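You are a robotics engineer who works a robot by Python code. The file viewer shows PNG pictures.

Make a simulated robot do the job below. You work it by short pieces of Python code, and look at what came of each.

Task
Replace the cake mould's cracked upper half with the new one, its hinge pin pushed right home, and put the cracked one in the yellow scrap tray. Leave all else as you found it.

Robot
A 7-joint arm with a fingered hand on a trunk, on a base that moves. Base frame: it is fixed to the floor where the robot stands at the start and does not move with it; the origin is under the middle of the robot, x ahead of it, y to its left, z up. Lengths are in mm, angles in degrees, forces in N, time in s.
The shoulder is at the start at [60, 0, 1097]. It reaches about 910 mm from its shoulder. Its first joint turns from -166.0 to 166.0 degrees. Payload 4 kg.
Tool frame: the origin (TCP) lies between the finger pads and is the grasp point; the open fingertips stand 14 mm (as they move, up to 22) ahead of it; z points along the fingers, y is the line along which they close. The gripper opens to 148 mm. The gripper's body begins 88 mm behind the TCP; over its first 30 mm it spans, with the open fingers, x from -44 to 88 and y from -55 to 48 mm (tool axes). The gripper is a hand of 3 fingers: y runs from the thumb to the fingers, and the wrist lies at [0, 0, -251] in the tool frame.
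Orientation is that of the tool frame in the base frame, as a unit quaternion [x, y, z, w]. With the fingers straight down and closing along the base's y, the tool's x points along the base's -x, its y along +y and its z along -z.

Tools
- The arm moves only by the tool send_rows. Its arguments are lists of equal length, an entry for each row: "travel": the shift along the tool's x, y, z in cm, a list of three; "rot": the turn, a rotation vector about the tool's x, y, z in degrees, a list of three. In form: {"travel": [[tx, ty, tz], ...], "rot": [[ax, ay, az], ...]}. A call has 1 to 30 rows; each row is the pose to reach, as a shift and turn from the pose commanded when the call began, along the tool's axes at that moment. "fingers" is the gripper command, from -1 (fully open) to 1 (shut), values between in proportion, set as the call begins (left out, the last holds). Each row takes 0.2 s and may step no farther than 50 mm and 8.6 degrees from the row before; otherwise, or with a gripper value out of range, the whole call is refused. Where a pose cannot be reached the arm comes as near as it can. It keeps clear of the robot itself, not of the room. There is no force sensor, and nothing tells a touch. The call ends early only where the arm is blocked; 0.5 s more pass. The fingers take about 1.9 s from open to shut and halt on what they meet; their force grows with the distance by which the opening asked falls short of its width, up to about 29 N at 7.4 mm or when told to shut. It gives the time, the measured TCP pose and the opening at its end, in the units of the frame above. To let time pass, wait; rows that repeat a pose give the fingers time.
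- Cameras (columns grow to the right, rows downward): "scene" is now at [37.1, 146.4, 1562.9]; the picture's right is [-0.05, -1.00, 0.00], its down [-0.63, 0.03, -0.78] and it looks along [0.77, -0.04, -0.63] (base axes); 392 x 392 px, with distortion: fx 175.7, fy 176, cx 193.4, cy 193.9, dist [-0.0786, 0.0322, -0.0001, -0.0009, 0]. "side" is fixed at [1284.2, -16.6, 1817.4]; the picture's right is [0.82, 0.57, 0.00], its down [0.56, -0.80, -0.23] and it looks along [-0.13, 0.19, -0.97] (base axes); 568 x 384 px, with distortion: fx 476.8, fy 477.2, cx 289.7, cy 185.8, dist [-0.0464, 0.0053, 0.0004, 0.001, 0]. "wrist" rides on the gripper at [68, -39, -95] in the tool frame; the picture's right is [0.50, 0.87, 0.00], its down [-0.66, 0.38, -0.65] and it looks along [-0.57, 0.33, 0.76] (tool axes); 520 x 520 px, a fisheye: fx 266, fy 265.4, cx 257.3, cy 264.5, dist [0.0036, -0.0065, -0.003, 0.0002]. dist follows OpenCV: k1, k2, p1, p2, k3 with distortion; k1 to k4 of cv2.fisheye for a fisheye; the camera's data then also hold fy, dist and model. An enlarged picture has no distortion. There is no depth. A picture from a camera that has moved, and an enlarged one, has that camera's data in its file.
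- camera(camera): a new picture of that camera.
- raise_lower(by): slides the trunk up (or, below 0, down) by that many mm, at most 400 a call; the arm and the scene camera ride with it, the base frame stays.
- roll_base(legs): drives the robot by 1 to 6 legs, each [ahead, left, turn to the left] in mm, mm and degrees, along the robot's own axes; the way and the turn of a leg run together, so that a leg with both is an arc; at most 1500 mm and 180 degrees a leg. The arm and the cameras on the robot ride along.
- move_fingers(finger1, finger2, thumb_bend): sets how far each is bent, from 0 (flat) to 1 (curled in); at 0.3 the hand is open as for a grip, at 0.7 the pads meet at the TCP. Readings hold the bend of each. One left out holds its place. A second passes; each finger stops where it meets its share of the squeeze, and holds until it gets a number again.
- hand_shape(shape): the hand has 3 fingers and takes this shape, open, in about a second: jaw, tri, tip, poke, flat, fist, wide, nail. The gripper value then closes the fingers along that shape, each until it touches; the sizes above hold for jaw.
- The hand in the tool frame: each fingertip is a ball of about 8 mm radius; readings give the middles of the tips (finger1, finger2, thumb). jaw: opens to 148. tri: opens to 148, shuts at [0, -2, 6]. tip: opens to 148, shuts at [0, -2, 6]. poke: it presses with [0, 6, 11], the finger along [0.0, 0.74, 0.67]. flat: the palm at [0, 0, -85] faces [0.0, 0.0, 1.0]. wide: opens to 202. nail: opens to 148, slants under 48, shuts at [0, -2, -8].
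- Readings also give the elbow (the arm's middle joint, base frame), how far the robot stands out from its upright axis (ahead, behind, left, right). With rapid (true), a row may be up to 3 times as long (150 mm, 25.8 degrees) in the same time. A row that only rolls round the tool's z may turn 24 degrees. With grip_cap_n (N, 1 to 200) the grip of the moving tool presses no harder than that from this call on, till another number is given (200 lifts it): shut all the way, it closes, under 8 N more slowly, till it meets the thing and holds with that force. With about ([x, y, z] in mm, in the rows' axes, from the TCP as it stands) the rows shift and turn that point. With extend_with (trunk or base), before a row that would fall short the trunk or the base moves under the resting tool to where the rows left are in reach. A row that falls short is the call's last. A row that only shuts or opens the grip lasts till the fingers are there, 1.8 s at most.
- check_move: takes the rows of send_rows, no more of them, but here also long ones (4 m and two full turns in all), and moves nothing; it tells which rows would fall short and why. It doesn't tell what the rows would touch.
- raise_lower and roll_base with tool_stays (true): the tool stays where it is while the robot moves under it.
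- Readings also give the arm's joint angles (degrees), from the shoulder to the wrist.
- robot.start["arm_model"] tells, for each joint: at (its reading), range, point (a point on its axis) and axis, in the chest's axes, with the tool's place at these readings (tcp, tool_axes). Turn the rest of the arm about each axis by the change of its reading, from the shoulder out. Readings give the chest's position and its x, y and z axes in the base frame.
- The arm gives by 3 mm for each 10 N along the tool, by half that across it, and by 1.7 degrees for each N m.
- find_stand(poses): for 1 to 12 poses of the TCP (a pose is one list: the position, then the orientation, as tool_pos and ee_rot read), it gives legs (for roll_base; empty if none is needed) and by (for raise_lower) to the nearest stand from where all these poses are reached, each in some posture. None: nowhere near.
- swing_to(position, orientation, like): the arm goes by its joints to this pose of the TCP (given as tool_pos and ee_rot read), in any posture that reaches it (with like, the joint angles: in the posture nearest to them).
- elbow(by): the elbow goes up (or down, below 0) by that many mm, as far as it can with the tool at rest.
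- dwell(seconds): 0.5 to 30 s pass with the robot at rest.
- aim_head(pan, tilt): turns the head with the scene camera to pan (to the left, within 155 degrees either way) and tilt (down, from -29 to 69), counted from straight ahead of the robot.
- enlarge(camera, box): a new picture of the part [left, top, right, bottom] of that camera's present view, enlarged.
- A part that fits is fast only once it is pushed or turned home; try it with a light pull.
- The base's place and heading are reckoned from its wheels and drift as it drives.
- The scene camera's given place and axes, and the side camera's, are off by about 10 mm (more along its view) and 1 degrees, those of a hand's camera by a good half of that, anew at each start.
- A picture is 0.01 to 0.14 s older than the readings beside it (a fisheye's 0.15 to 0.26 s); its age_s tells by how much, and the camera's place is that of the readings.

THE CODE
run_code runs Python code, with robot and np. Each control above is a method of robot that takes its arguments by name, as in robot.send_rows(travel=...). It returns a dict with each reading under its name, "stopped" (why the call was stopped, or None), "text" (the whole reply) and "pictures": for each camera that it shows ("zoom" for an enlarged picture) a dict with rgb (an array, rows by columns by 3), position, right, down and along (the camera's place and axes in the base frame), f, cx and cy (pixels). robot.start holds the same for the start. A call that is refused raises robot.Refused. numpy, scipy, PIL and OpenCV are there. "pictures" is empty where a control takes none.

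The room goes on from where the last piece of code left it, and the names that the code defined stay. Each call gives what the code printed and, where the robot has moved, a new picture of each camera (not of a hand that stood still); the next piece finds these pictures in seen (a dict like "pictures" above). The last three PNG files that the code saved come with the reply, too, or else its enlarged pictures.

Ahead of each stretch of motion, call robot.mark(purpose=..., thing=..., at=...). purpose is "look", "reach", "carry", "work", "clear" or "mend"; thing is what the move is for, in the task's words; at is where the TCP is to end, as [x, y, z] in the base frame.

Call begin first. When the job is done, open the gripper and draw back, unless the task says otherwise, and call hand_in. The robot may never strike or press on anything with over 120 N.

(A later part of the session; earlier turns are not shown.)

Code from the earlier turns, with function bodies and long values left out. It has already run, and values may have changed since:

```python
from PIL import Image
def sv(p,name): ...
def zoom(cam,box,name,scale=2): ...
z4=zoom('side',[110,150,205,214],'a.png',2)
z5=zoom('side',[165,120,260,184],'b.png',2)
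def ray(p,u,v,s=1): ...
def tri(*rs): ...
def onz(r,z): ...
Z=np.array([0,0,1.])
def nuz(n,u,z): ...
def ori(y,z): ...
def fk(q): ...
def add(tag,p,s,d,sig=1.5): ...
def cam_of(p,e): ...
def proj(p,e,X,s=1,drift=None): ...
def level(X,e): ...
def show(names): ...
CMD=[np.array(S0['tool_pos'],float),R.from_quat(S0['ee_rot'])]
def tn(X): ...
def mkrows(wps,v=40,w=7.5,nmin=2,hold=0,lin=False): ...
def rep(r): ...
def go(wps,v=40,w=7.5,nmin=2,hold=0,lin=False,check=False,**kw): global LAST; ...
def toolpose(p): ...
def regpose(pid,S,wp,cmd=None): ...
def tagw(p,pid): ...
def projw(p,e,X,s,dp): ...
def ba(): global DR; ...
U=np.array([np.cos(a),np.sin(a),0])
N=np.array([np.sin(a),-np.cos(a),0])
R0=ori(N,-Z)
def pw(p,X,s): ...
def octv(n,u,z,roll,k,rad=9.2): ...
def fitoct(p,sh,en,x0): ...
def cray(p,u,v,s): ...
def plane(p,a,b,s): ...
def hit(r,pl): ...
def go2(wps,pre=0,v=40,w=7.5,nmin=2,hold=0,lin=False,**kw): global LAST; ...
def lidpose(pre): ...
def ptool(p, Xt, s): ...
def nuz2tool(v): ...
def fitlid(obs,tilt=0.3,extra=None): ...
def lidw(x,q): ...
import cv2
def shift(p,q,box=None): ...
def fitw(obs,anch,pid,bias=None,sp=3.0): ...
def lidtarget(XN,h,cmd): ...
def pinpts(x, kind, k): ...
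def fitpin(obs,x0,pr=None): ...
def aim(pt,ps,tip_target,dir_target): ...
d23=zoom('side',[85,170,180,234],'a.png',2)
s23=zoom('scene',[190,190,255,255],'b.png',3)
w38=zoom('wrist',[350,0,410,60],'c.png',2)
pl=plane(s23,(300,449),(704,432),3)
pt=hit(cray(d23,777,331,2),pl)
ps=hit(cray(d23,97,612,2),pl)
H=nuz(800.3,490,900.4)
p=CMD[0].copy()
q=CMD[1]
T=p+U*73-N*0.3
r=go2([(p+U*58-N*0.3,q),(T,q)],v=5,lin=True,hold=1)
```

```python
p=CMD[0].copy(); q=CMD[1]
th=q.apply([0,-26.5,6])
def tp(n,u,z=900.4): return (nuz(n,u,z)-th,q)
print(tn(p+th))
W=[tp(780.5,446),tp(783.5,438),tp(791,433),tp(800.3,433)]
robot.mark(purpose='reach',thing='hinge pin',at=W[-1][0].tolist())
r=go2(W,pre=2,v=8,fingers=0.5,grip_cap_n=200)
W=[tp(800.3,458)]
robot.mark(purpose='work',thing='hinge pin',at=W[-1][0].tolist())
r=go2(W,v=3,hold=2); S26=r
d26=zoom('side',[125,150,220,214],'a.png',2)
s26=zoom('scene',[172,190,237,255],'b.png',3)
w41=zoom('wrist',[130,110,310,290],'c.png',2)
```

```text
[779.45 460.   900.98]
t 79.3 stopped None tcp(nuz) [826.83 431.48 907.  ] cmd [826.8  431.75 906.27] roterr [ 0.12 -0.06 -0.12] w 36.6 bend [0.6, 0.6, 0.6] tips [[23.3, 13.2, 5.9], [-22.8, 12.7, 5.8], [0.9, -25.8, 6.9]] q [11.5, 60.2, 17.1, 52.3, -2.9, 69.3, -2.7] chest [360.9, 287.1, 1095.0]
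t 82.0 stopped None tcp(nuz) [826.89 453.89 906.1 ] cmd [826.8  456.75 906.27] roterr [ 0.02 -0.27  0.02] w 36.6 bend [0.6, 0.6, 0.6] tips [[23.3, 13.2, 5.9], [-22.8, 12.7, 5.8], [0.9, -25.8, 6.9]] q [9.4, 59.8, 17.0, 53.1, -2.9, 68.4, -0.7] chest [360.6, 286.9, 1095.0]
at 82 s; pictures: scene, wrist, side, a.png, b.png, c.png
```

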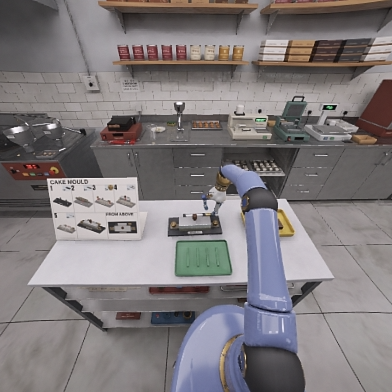

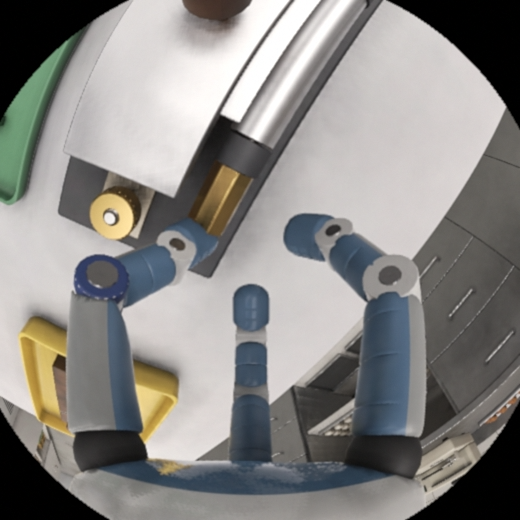

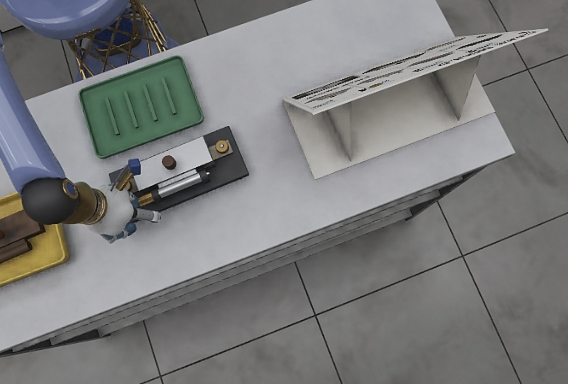

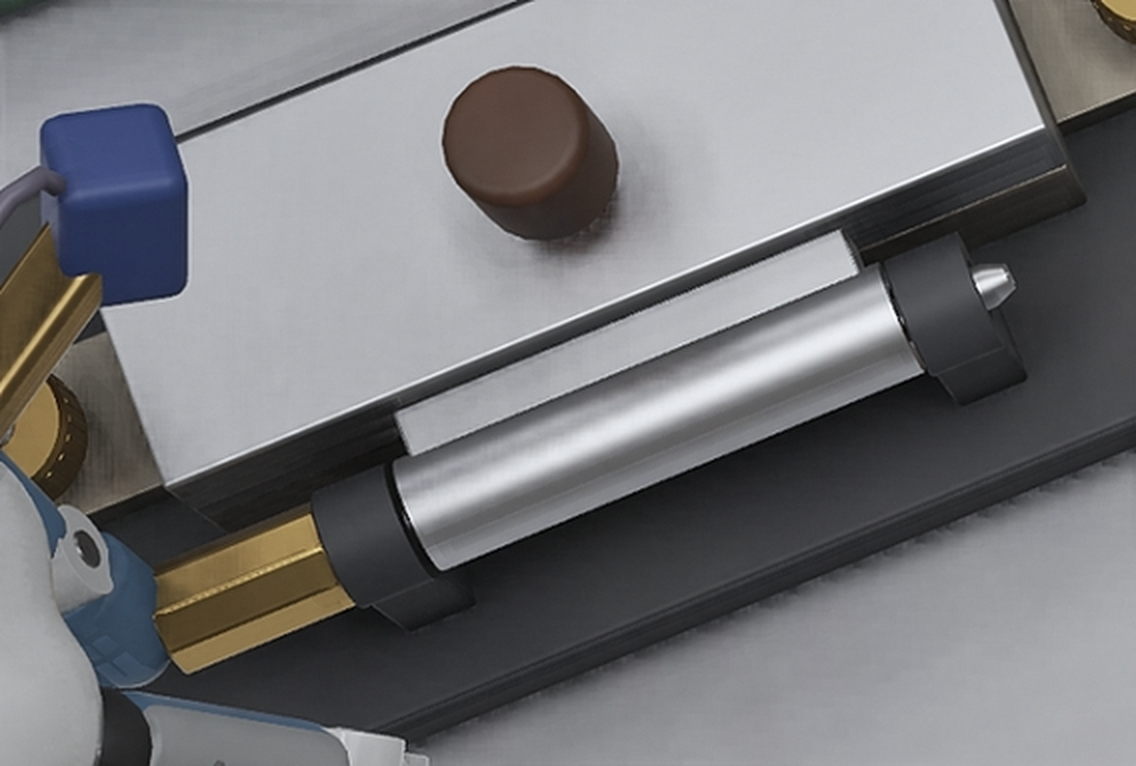

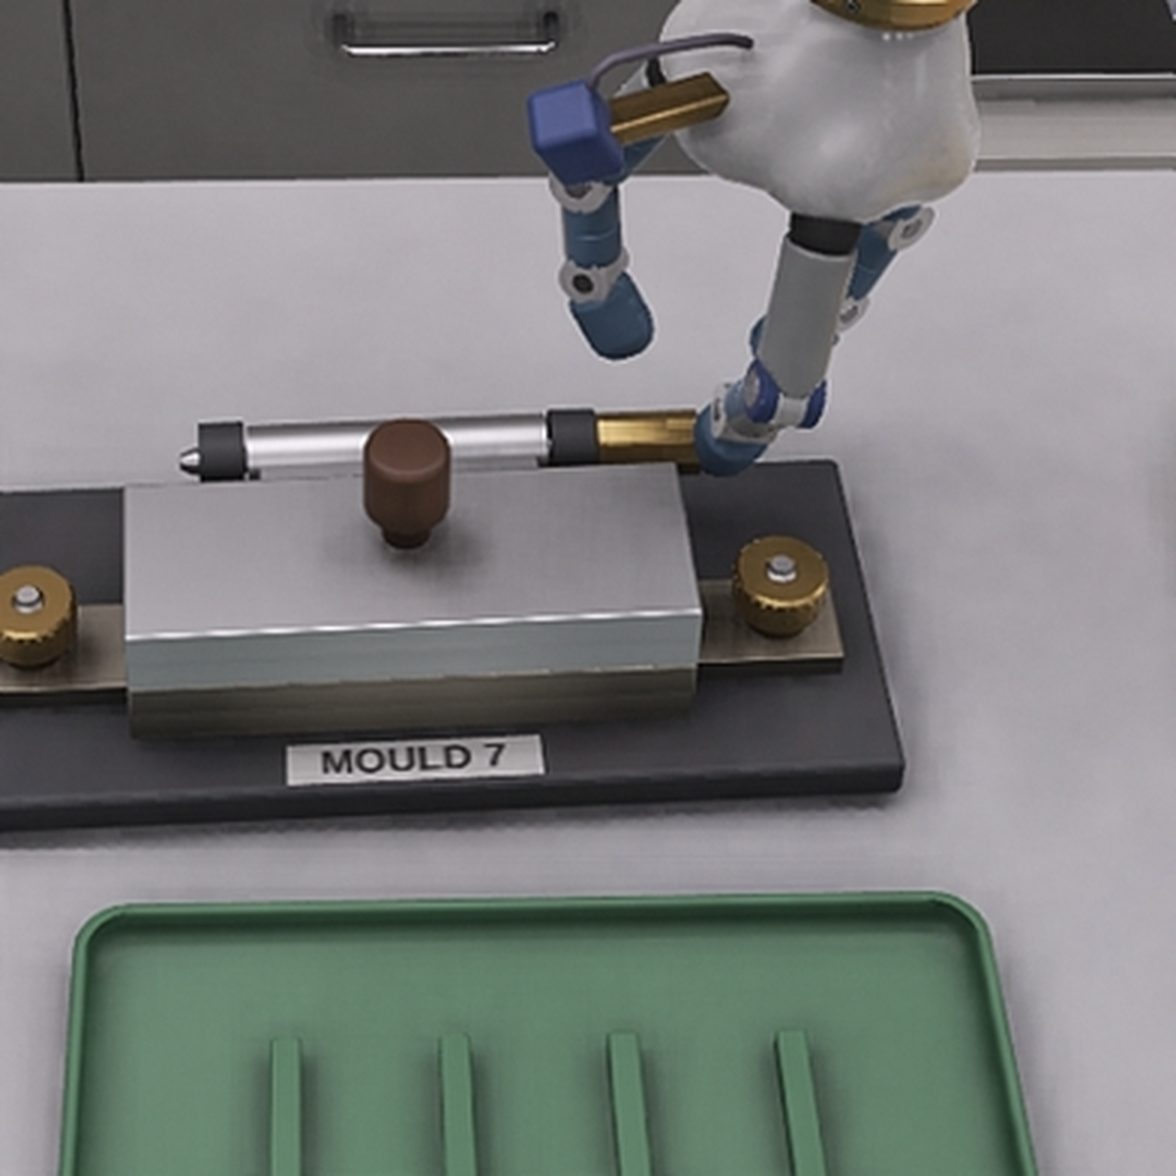

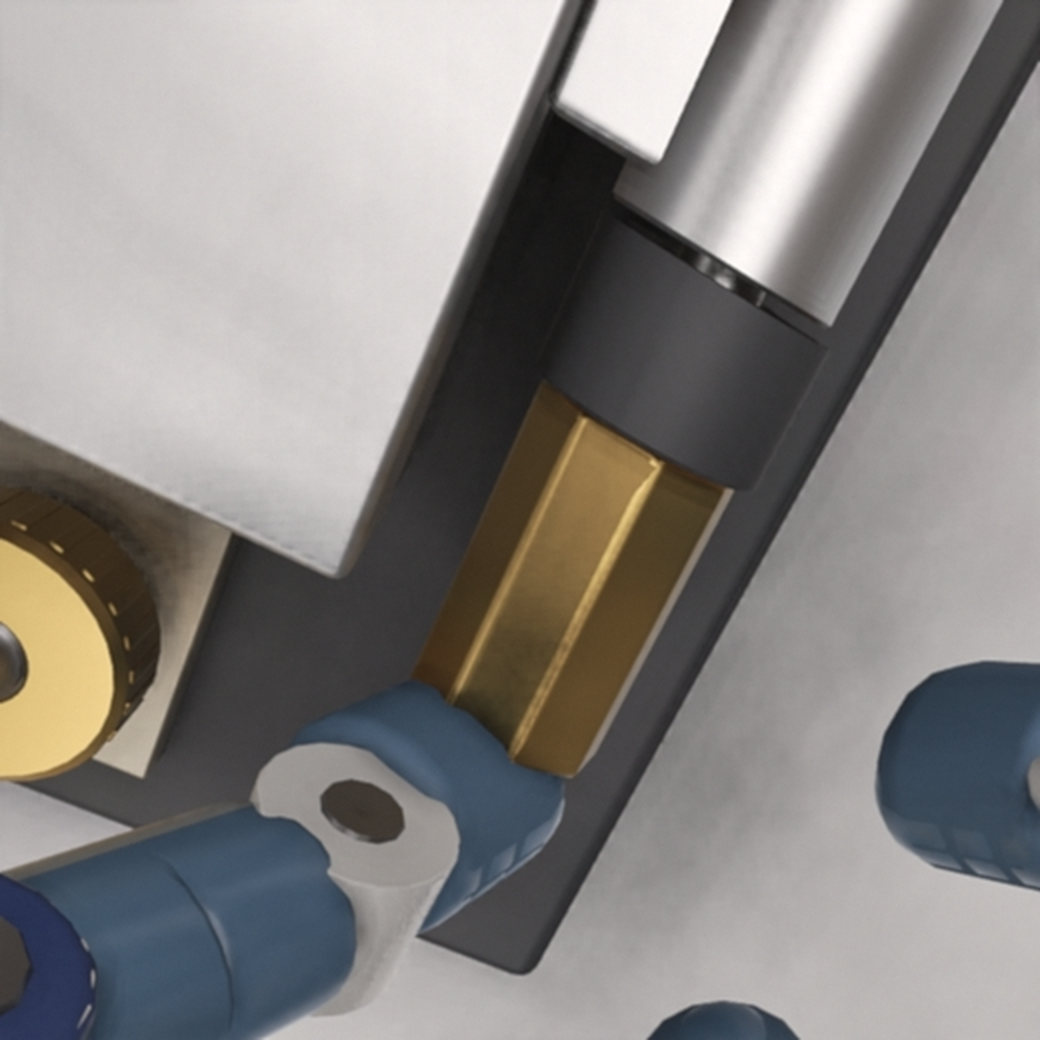

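```python
z5b=zoom('side',[165,120,260,184],'x.png',2); z4b=zoom('side',[110,150,205,214],'x.png',2)
def crop(p,b,k=6): return Image.fromarray(np.array(p['rgb']).astype(np.uint8)).crop(b).resize(((b[2]-b[0])*k,(b[3]-b[1])*k),Image.LANCZOS)
def pair(a,b,name):
    im=Image.new('RGB',(a.width*2+6,a.height),'white'); im.paste(a,(0,0)); im.paste(b,(a.width+6,0)); im.save(name)
pair(crop(z5,(200,285,290,375)),crop(z5b,(200,285,290,375)),'a.png'); pair(crop(z4,(150,225,310,345),4),crop(z4b,(150,225,310,345),4),'b.png')
print('tip',shift(z5,z5b,(245,305,275,340)),'nut',shift(z5,z5b,(295,112,390,210)))
import os; os.remove('x.png')
```

```text
tip (array([ 0.47, -1.54], dtype=float32), 0.9894594887259838) nut (array([-0.24, -0.31], dtype=float32), 0.9896065147474346)
at 82 s; pictures: a.png, b.png
```

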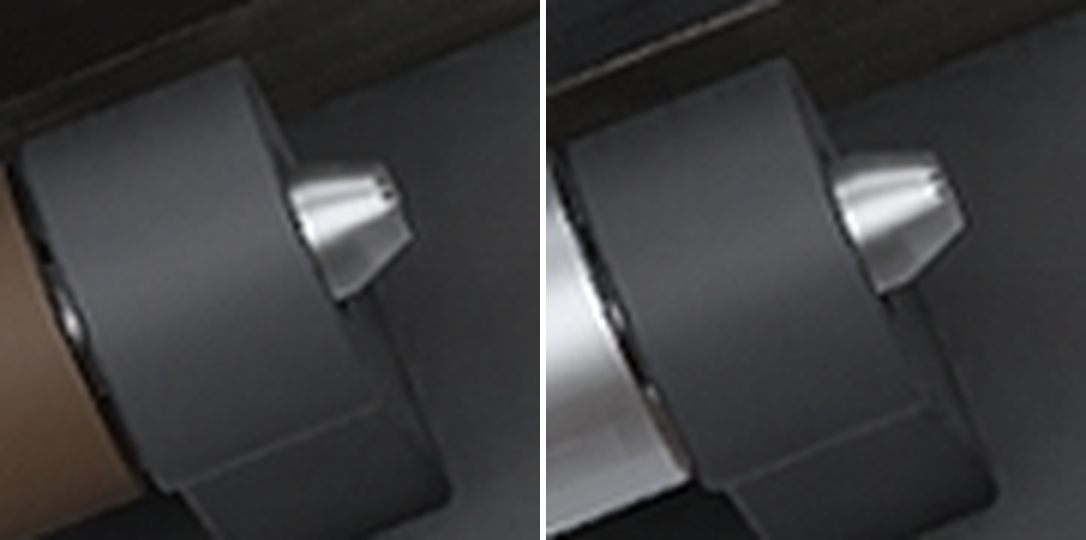

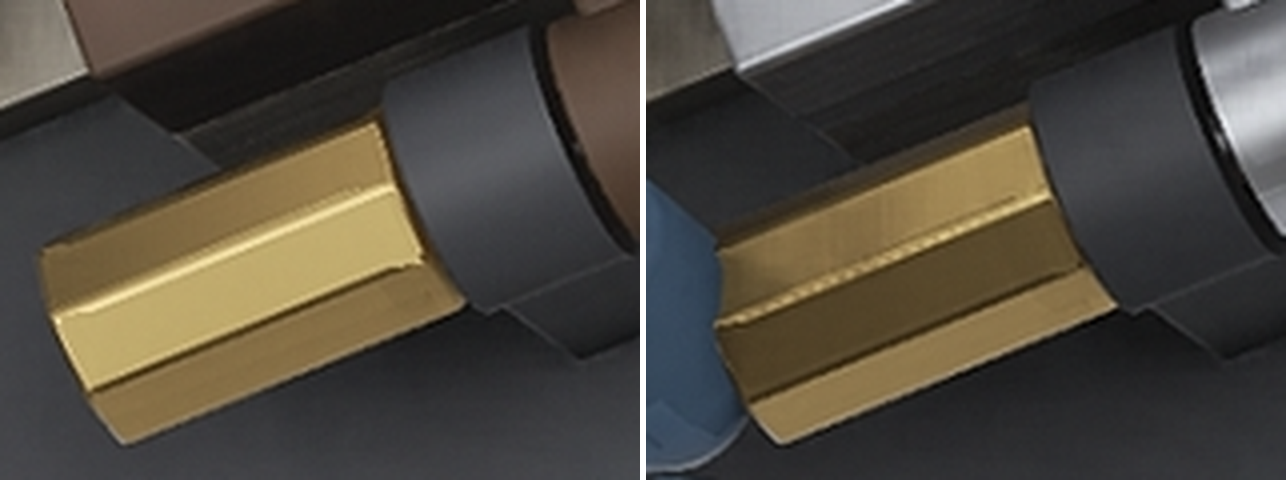

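```python
p=CMD[0].copy(); q=CMD[1]
T=nuz(690,380,1060)
robot.mark(purpose='clear',thing='hinge pin',at=T.tolist())
r=go2([(p-U*14+Z*2,q),(p-U*24+Z*45,q)],v=14)
r=go2([(nuz(790,415,1010),q),(T,R0)],v=32,fingers=-1)
z5c=zoom('side',[165,120,260,184],'x.png',2); z4c=zoom('side',[110,150,205,214],'x.png',2); os.remove('x.png')
pair(crop(z5,(200,285,290,375)),crop(z5c,(200,285,290,375)),'a.png')
print('tip',shift(z5,z5c,(245,305,275,340)),'nut',shift(z5,z5c,(295,112,390,210)))
e1=zoom('side',[100,110,260,240],'b.png',2)
e2=zoom('scene',[160,195,300,285],'c.png',3)
```

```text
t 83.7 stopped None tcp(nuz) [828.31 431.96 950.  ] cmd [826.8  432.75 951.27] roterr [ 0.07 -0.16 -0.13] w 36.6 bend [0.6, 0.6, 0.6] tips [[23.3, 13.2, 5.9], [-22.8, 12.7, 5.8], [0.9, -25.8, 6.9]] q [11.0, 57.9, 17.0, 48.6, -2.4, 75.0, -2.1] chest [360.8, 287.2, 1095.0]
t 85.7 stopped None tcp(nuz) [ 689.35  380.62 1060.9 ] cmd [ 690.  380. 1060.] roterr [-0.01 -0.26 -0.1 ] w 147.2 bend [0.3, 0.3, 0.3] tips [[71.2, 41.3, 6.4], [-72.1, 41.0, 4.3], [0.7, -83.2, 6.2]] q [16.3, 24.3, 14.6, 86.4, -6.3, 69.9, -1.8] chest [360.7, 287.3, 1095.0]
tip (array([ 0.38, -1.55], dtype=float32), 0.991907603058007) nut (array([-0.22, -0.28], dtype=float32), 0.9895109649040276)
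at 86 s; pictures: scene, wrist, side, a.png, b.png, c.png
```

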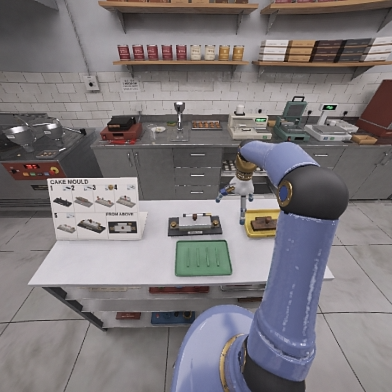

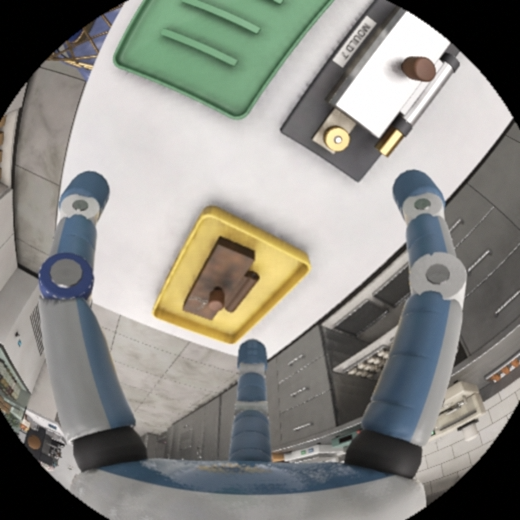

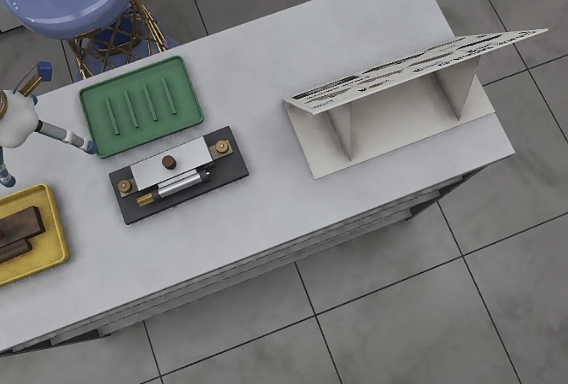

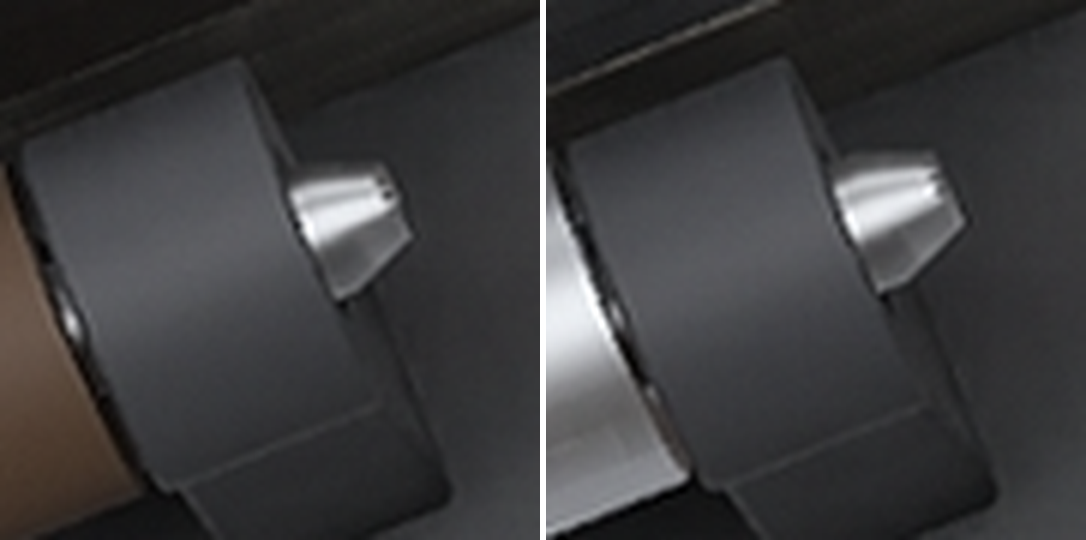

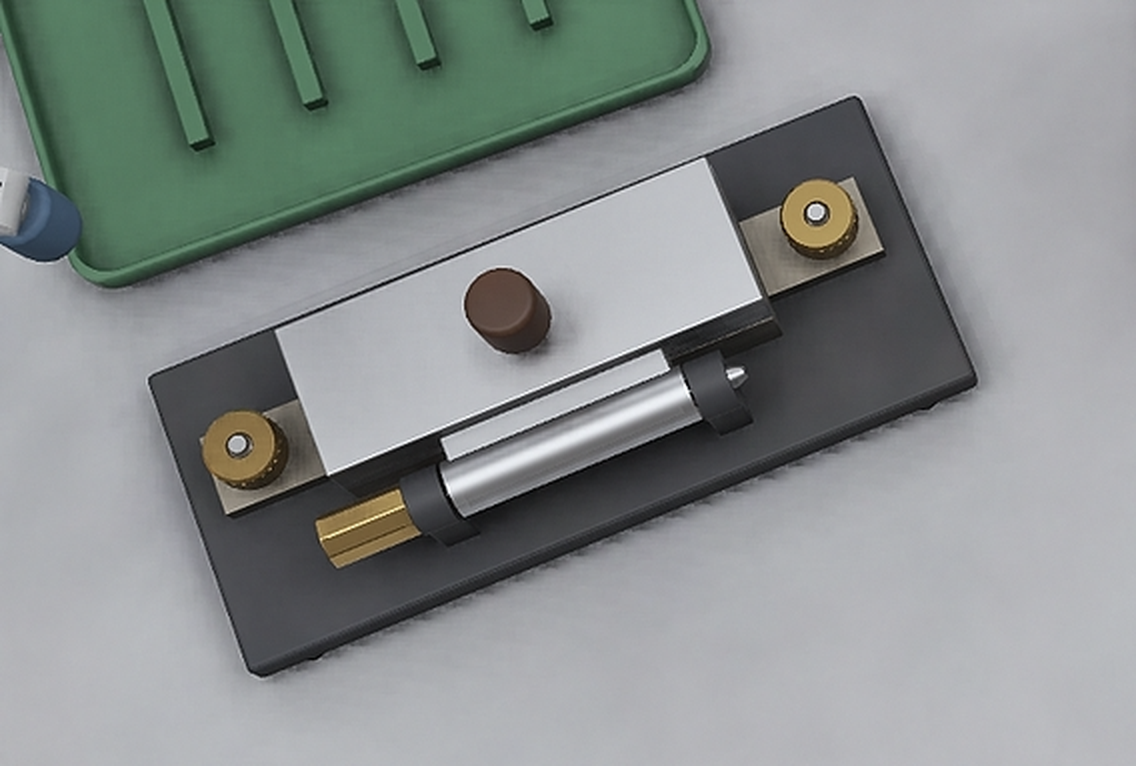

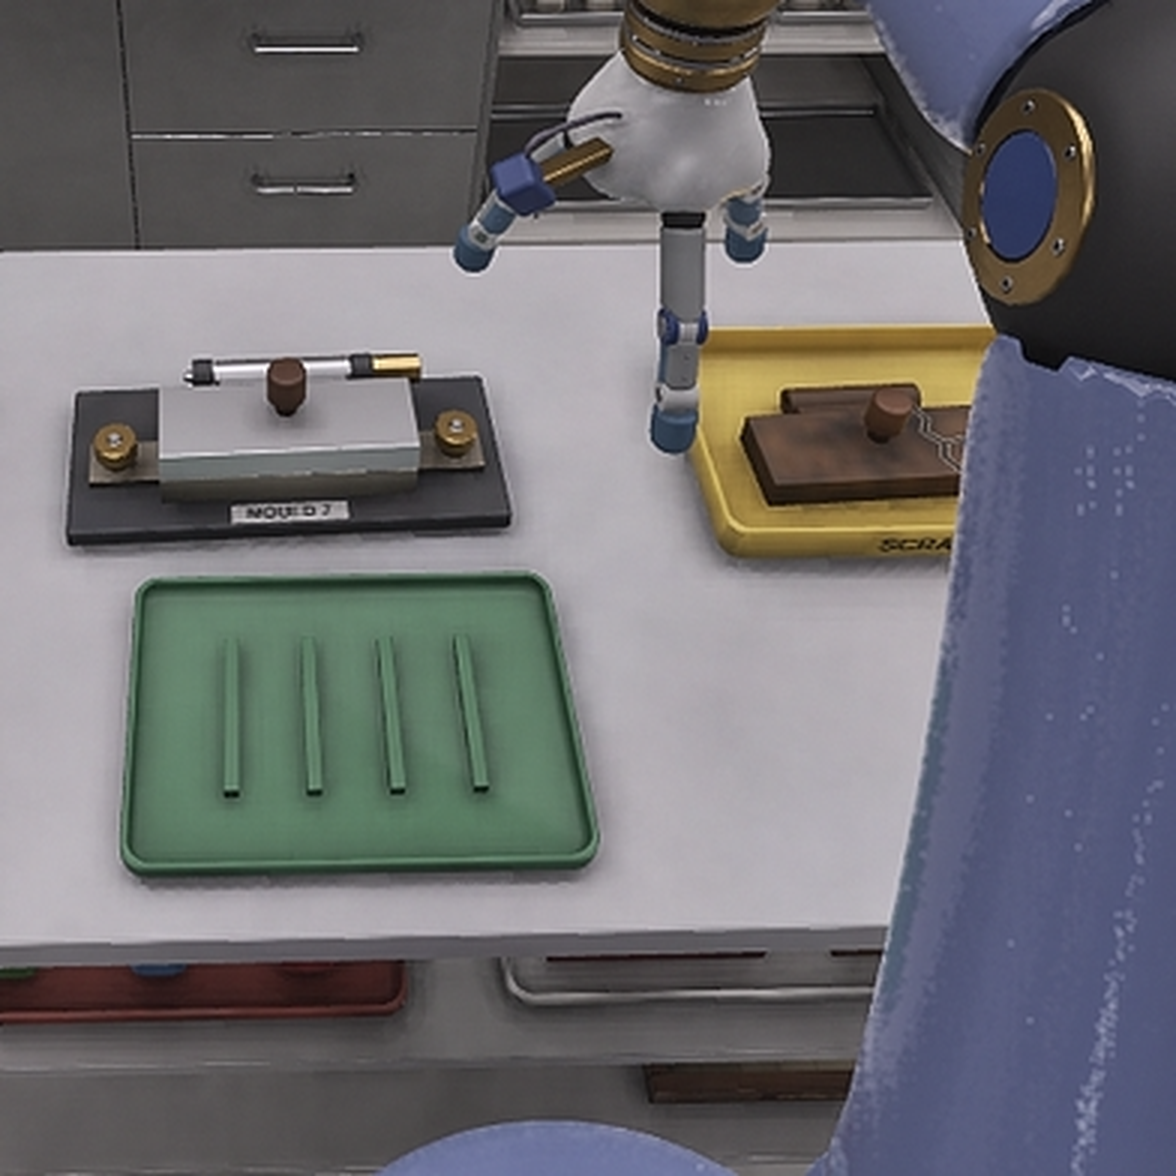

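Request:
hand_in()

```text
Handed in.
```

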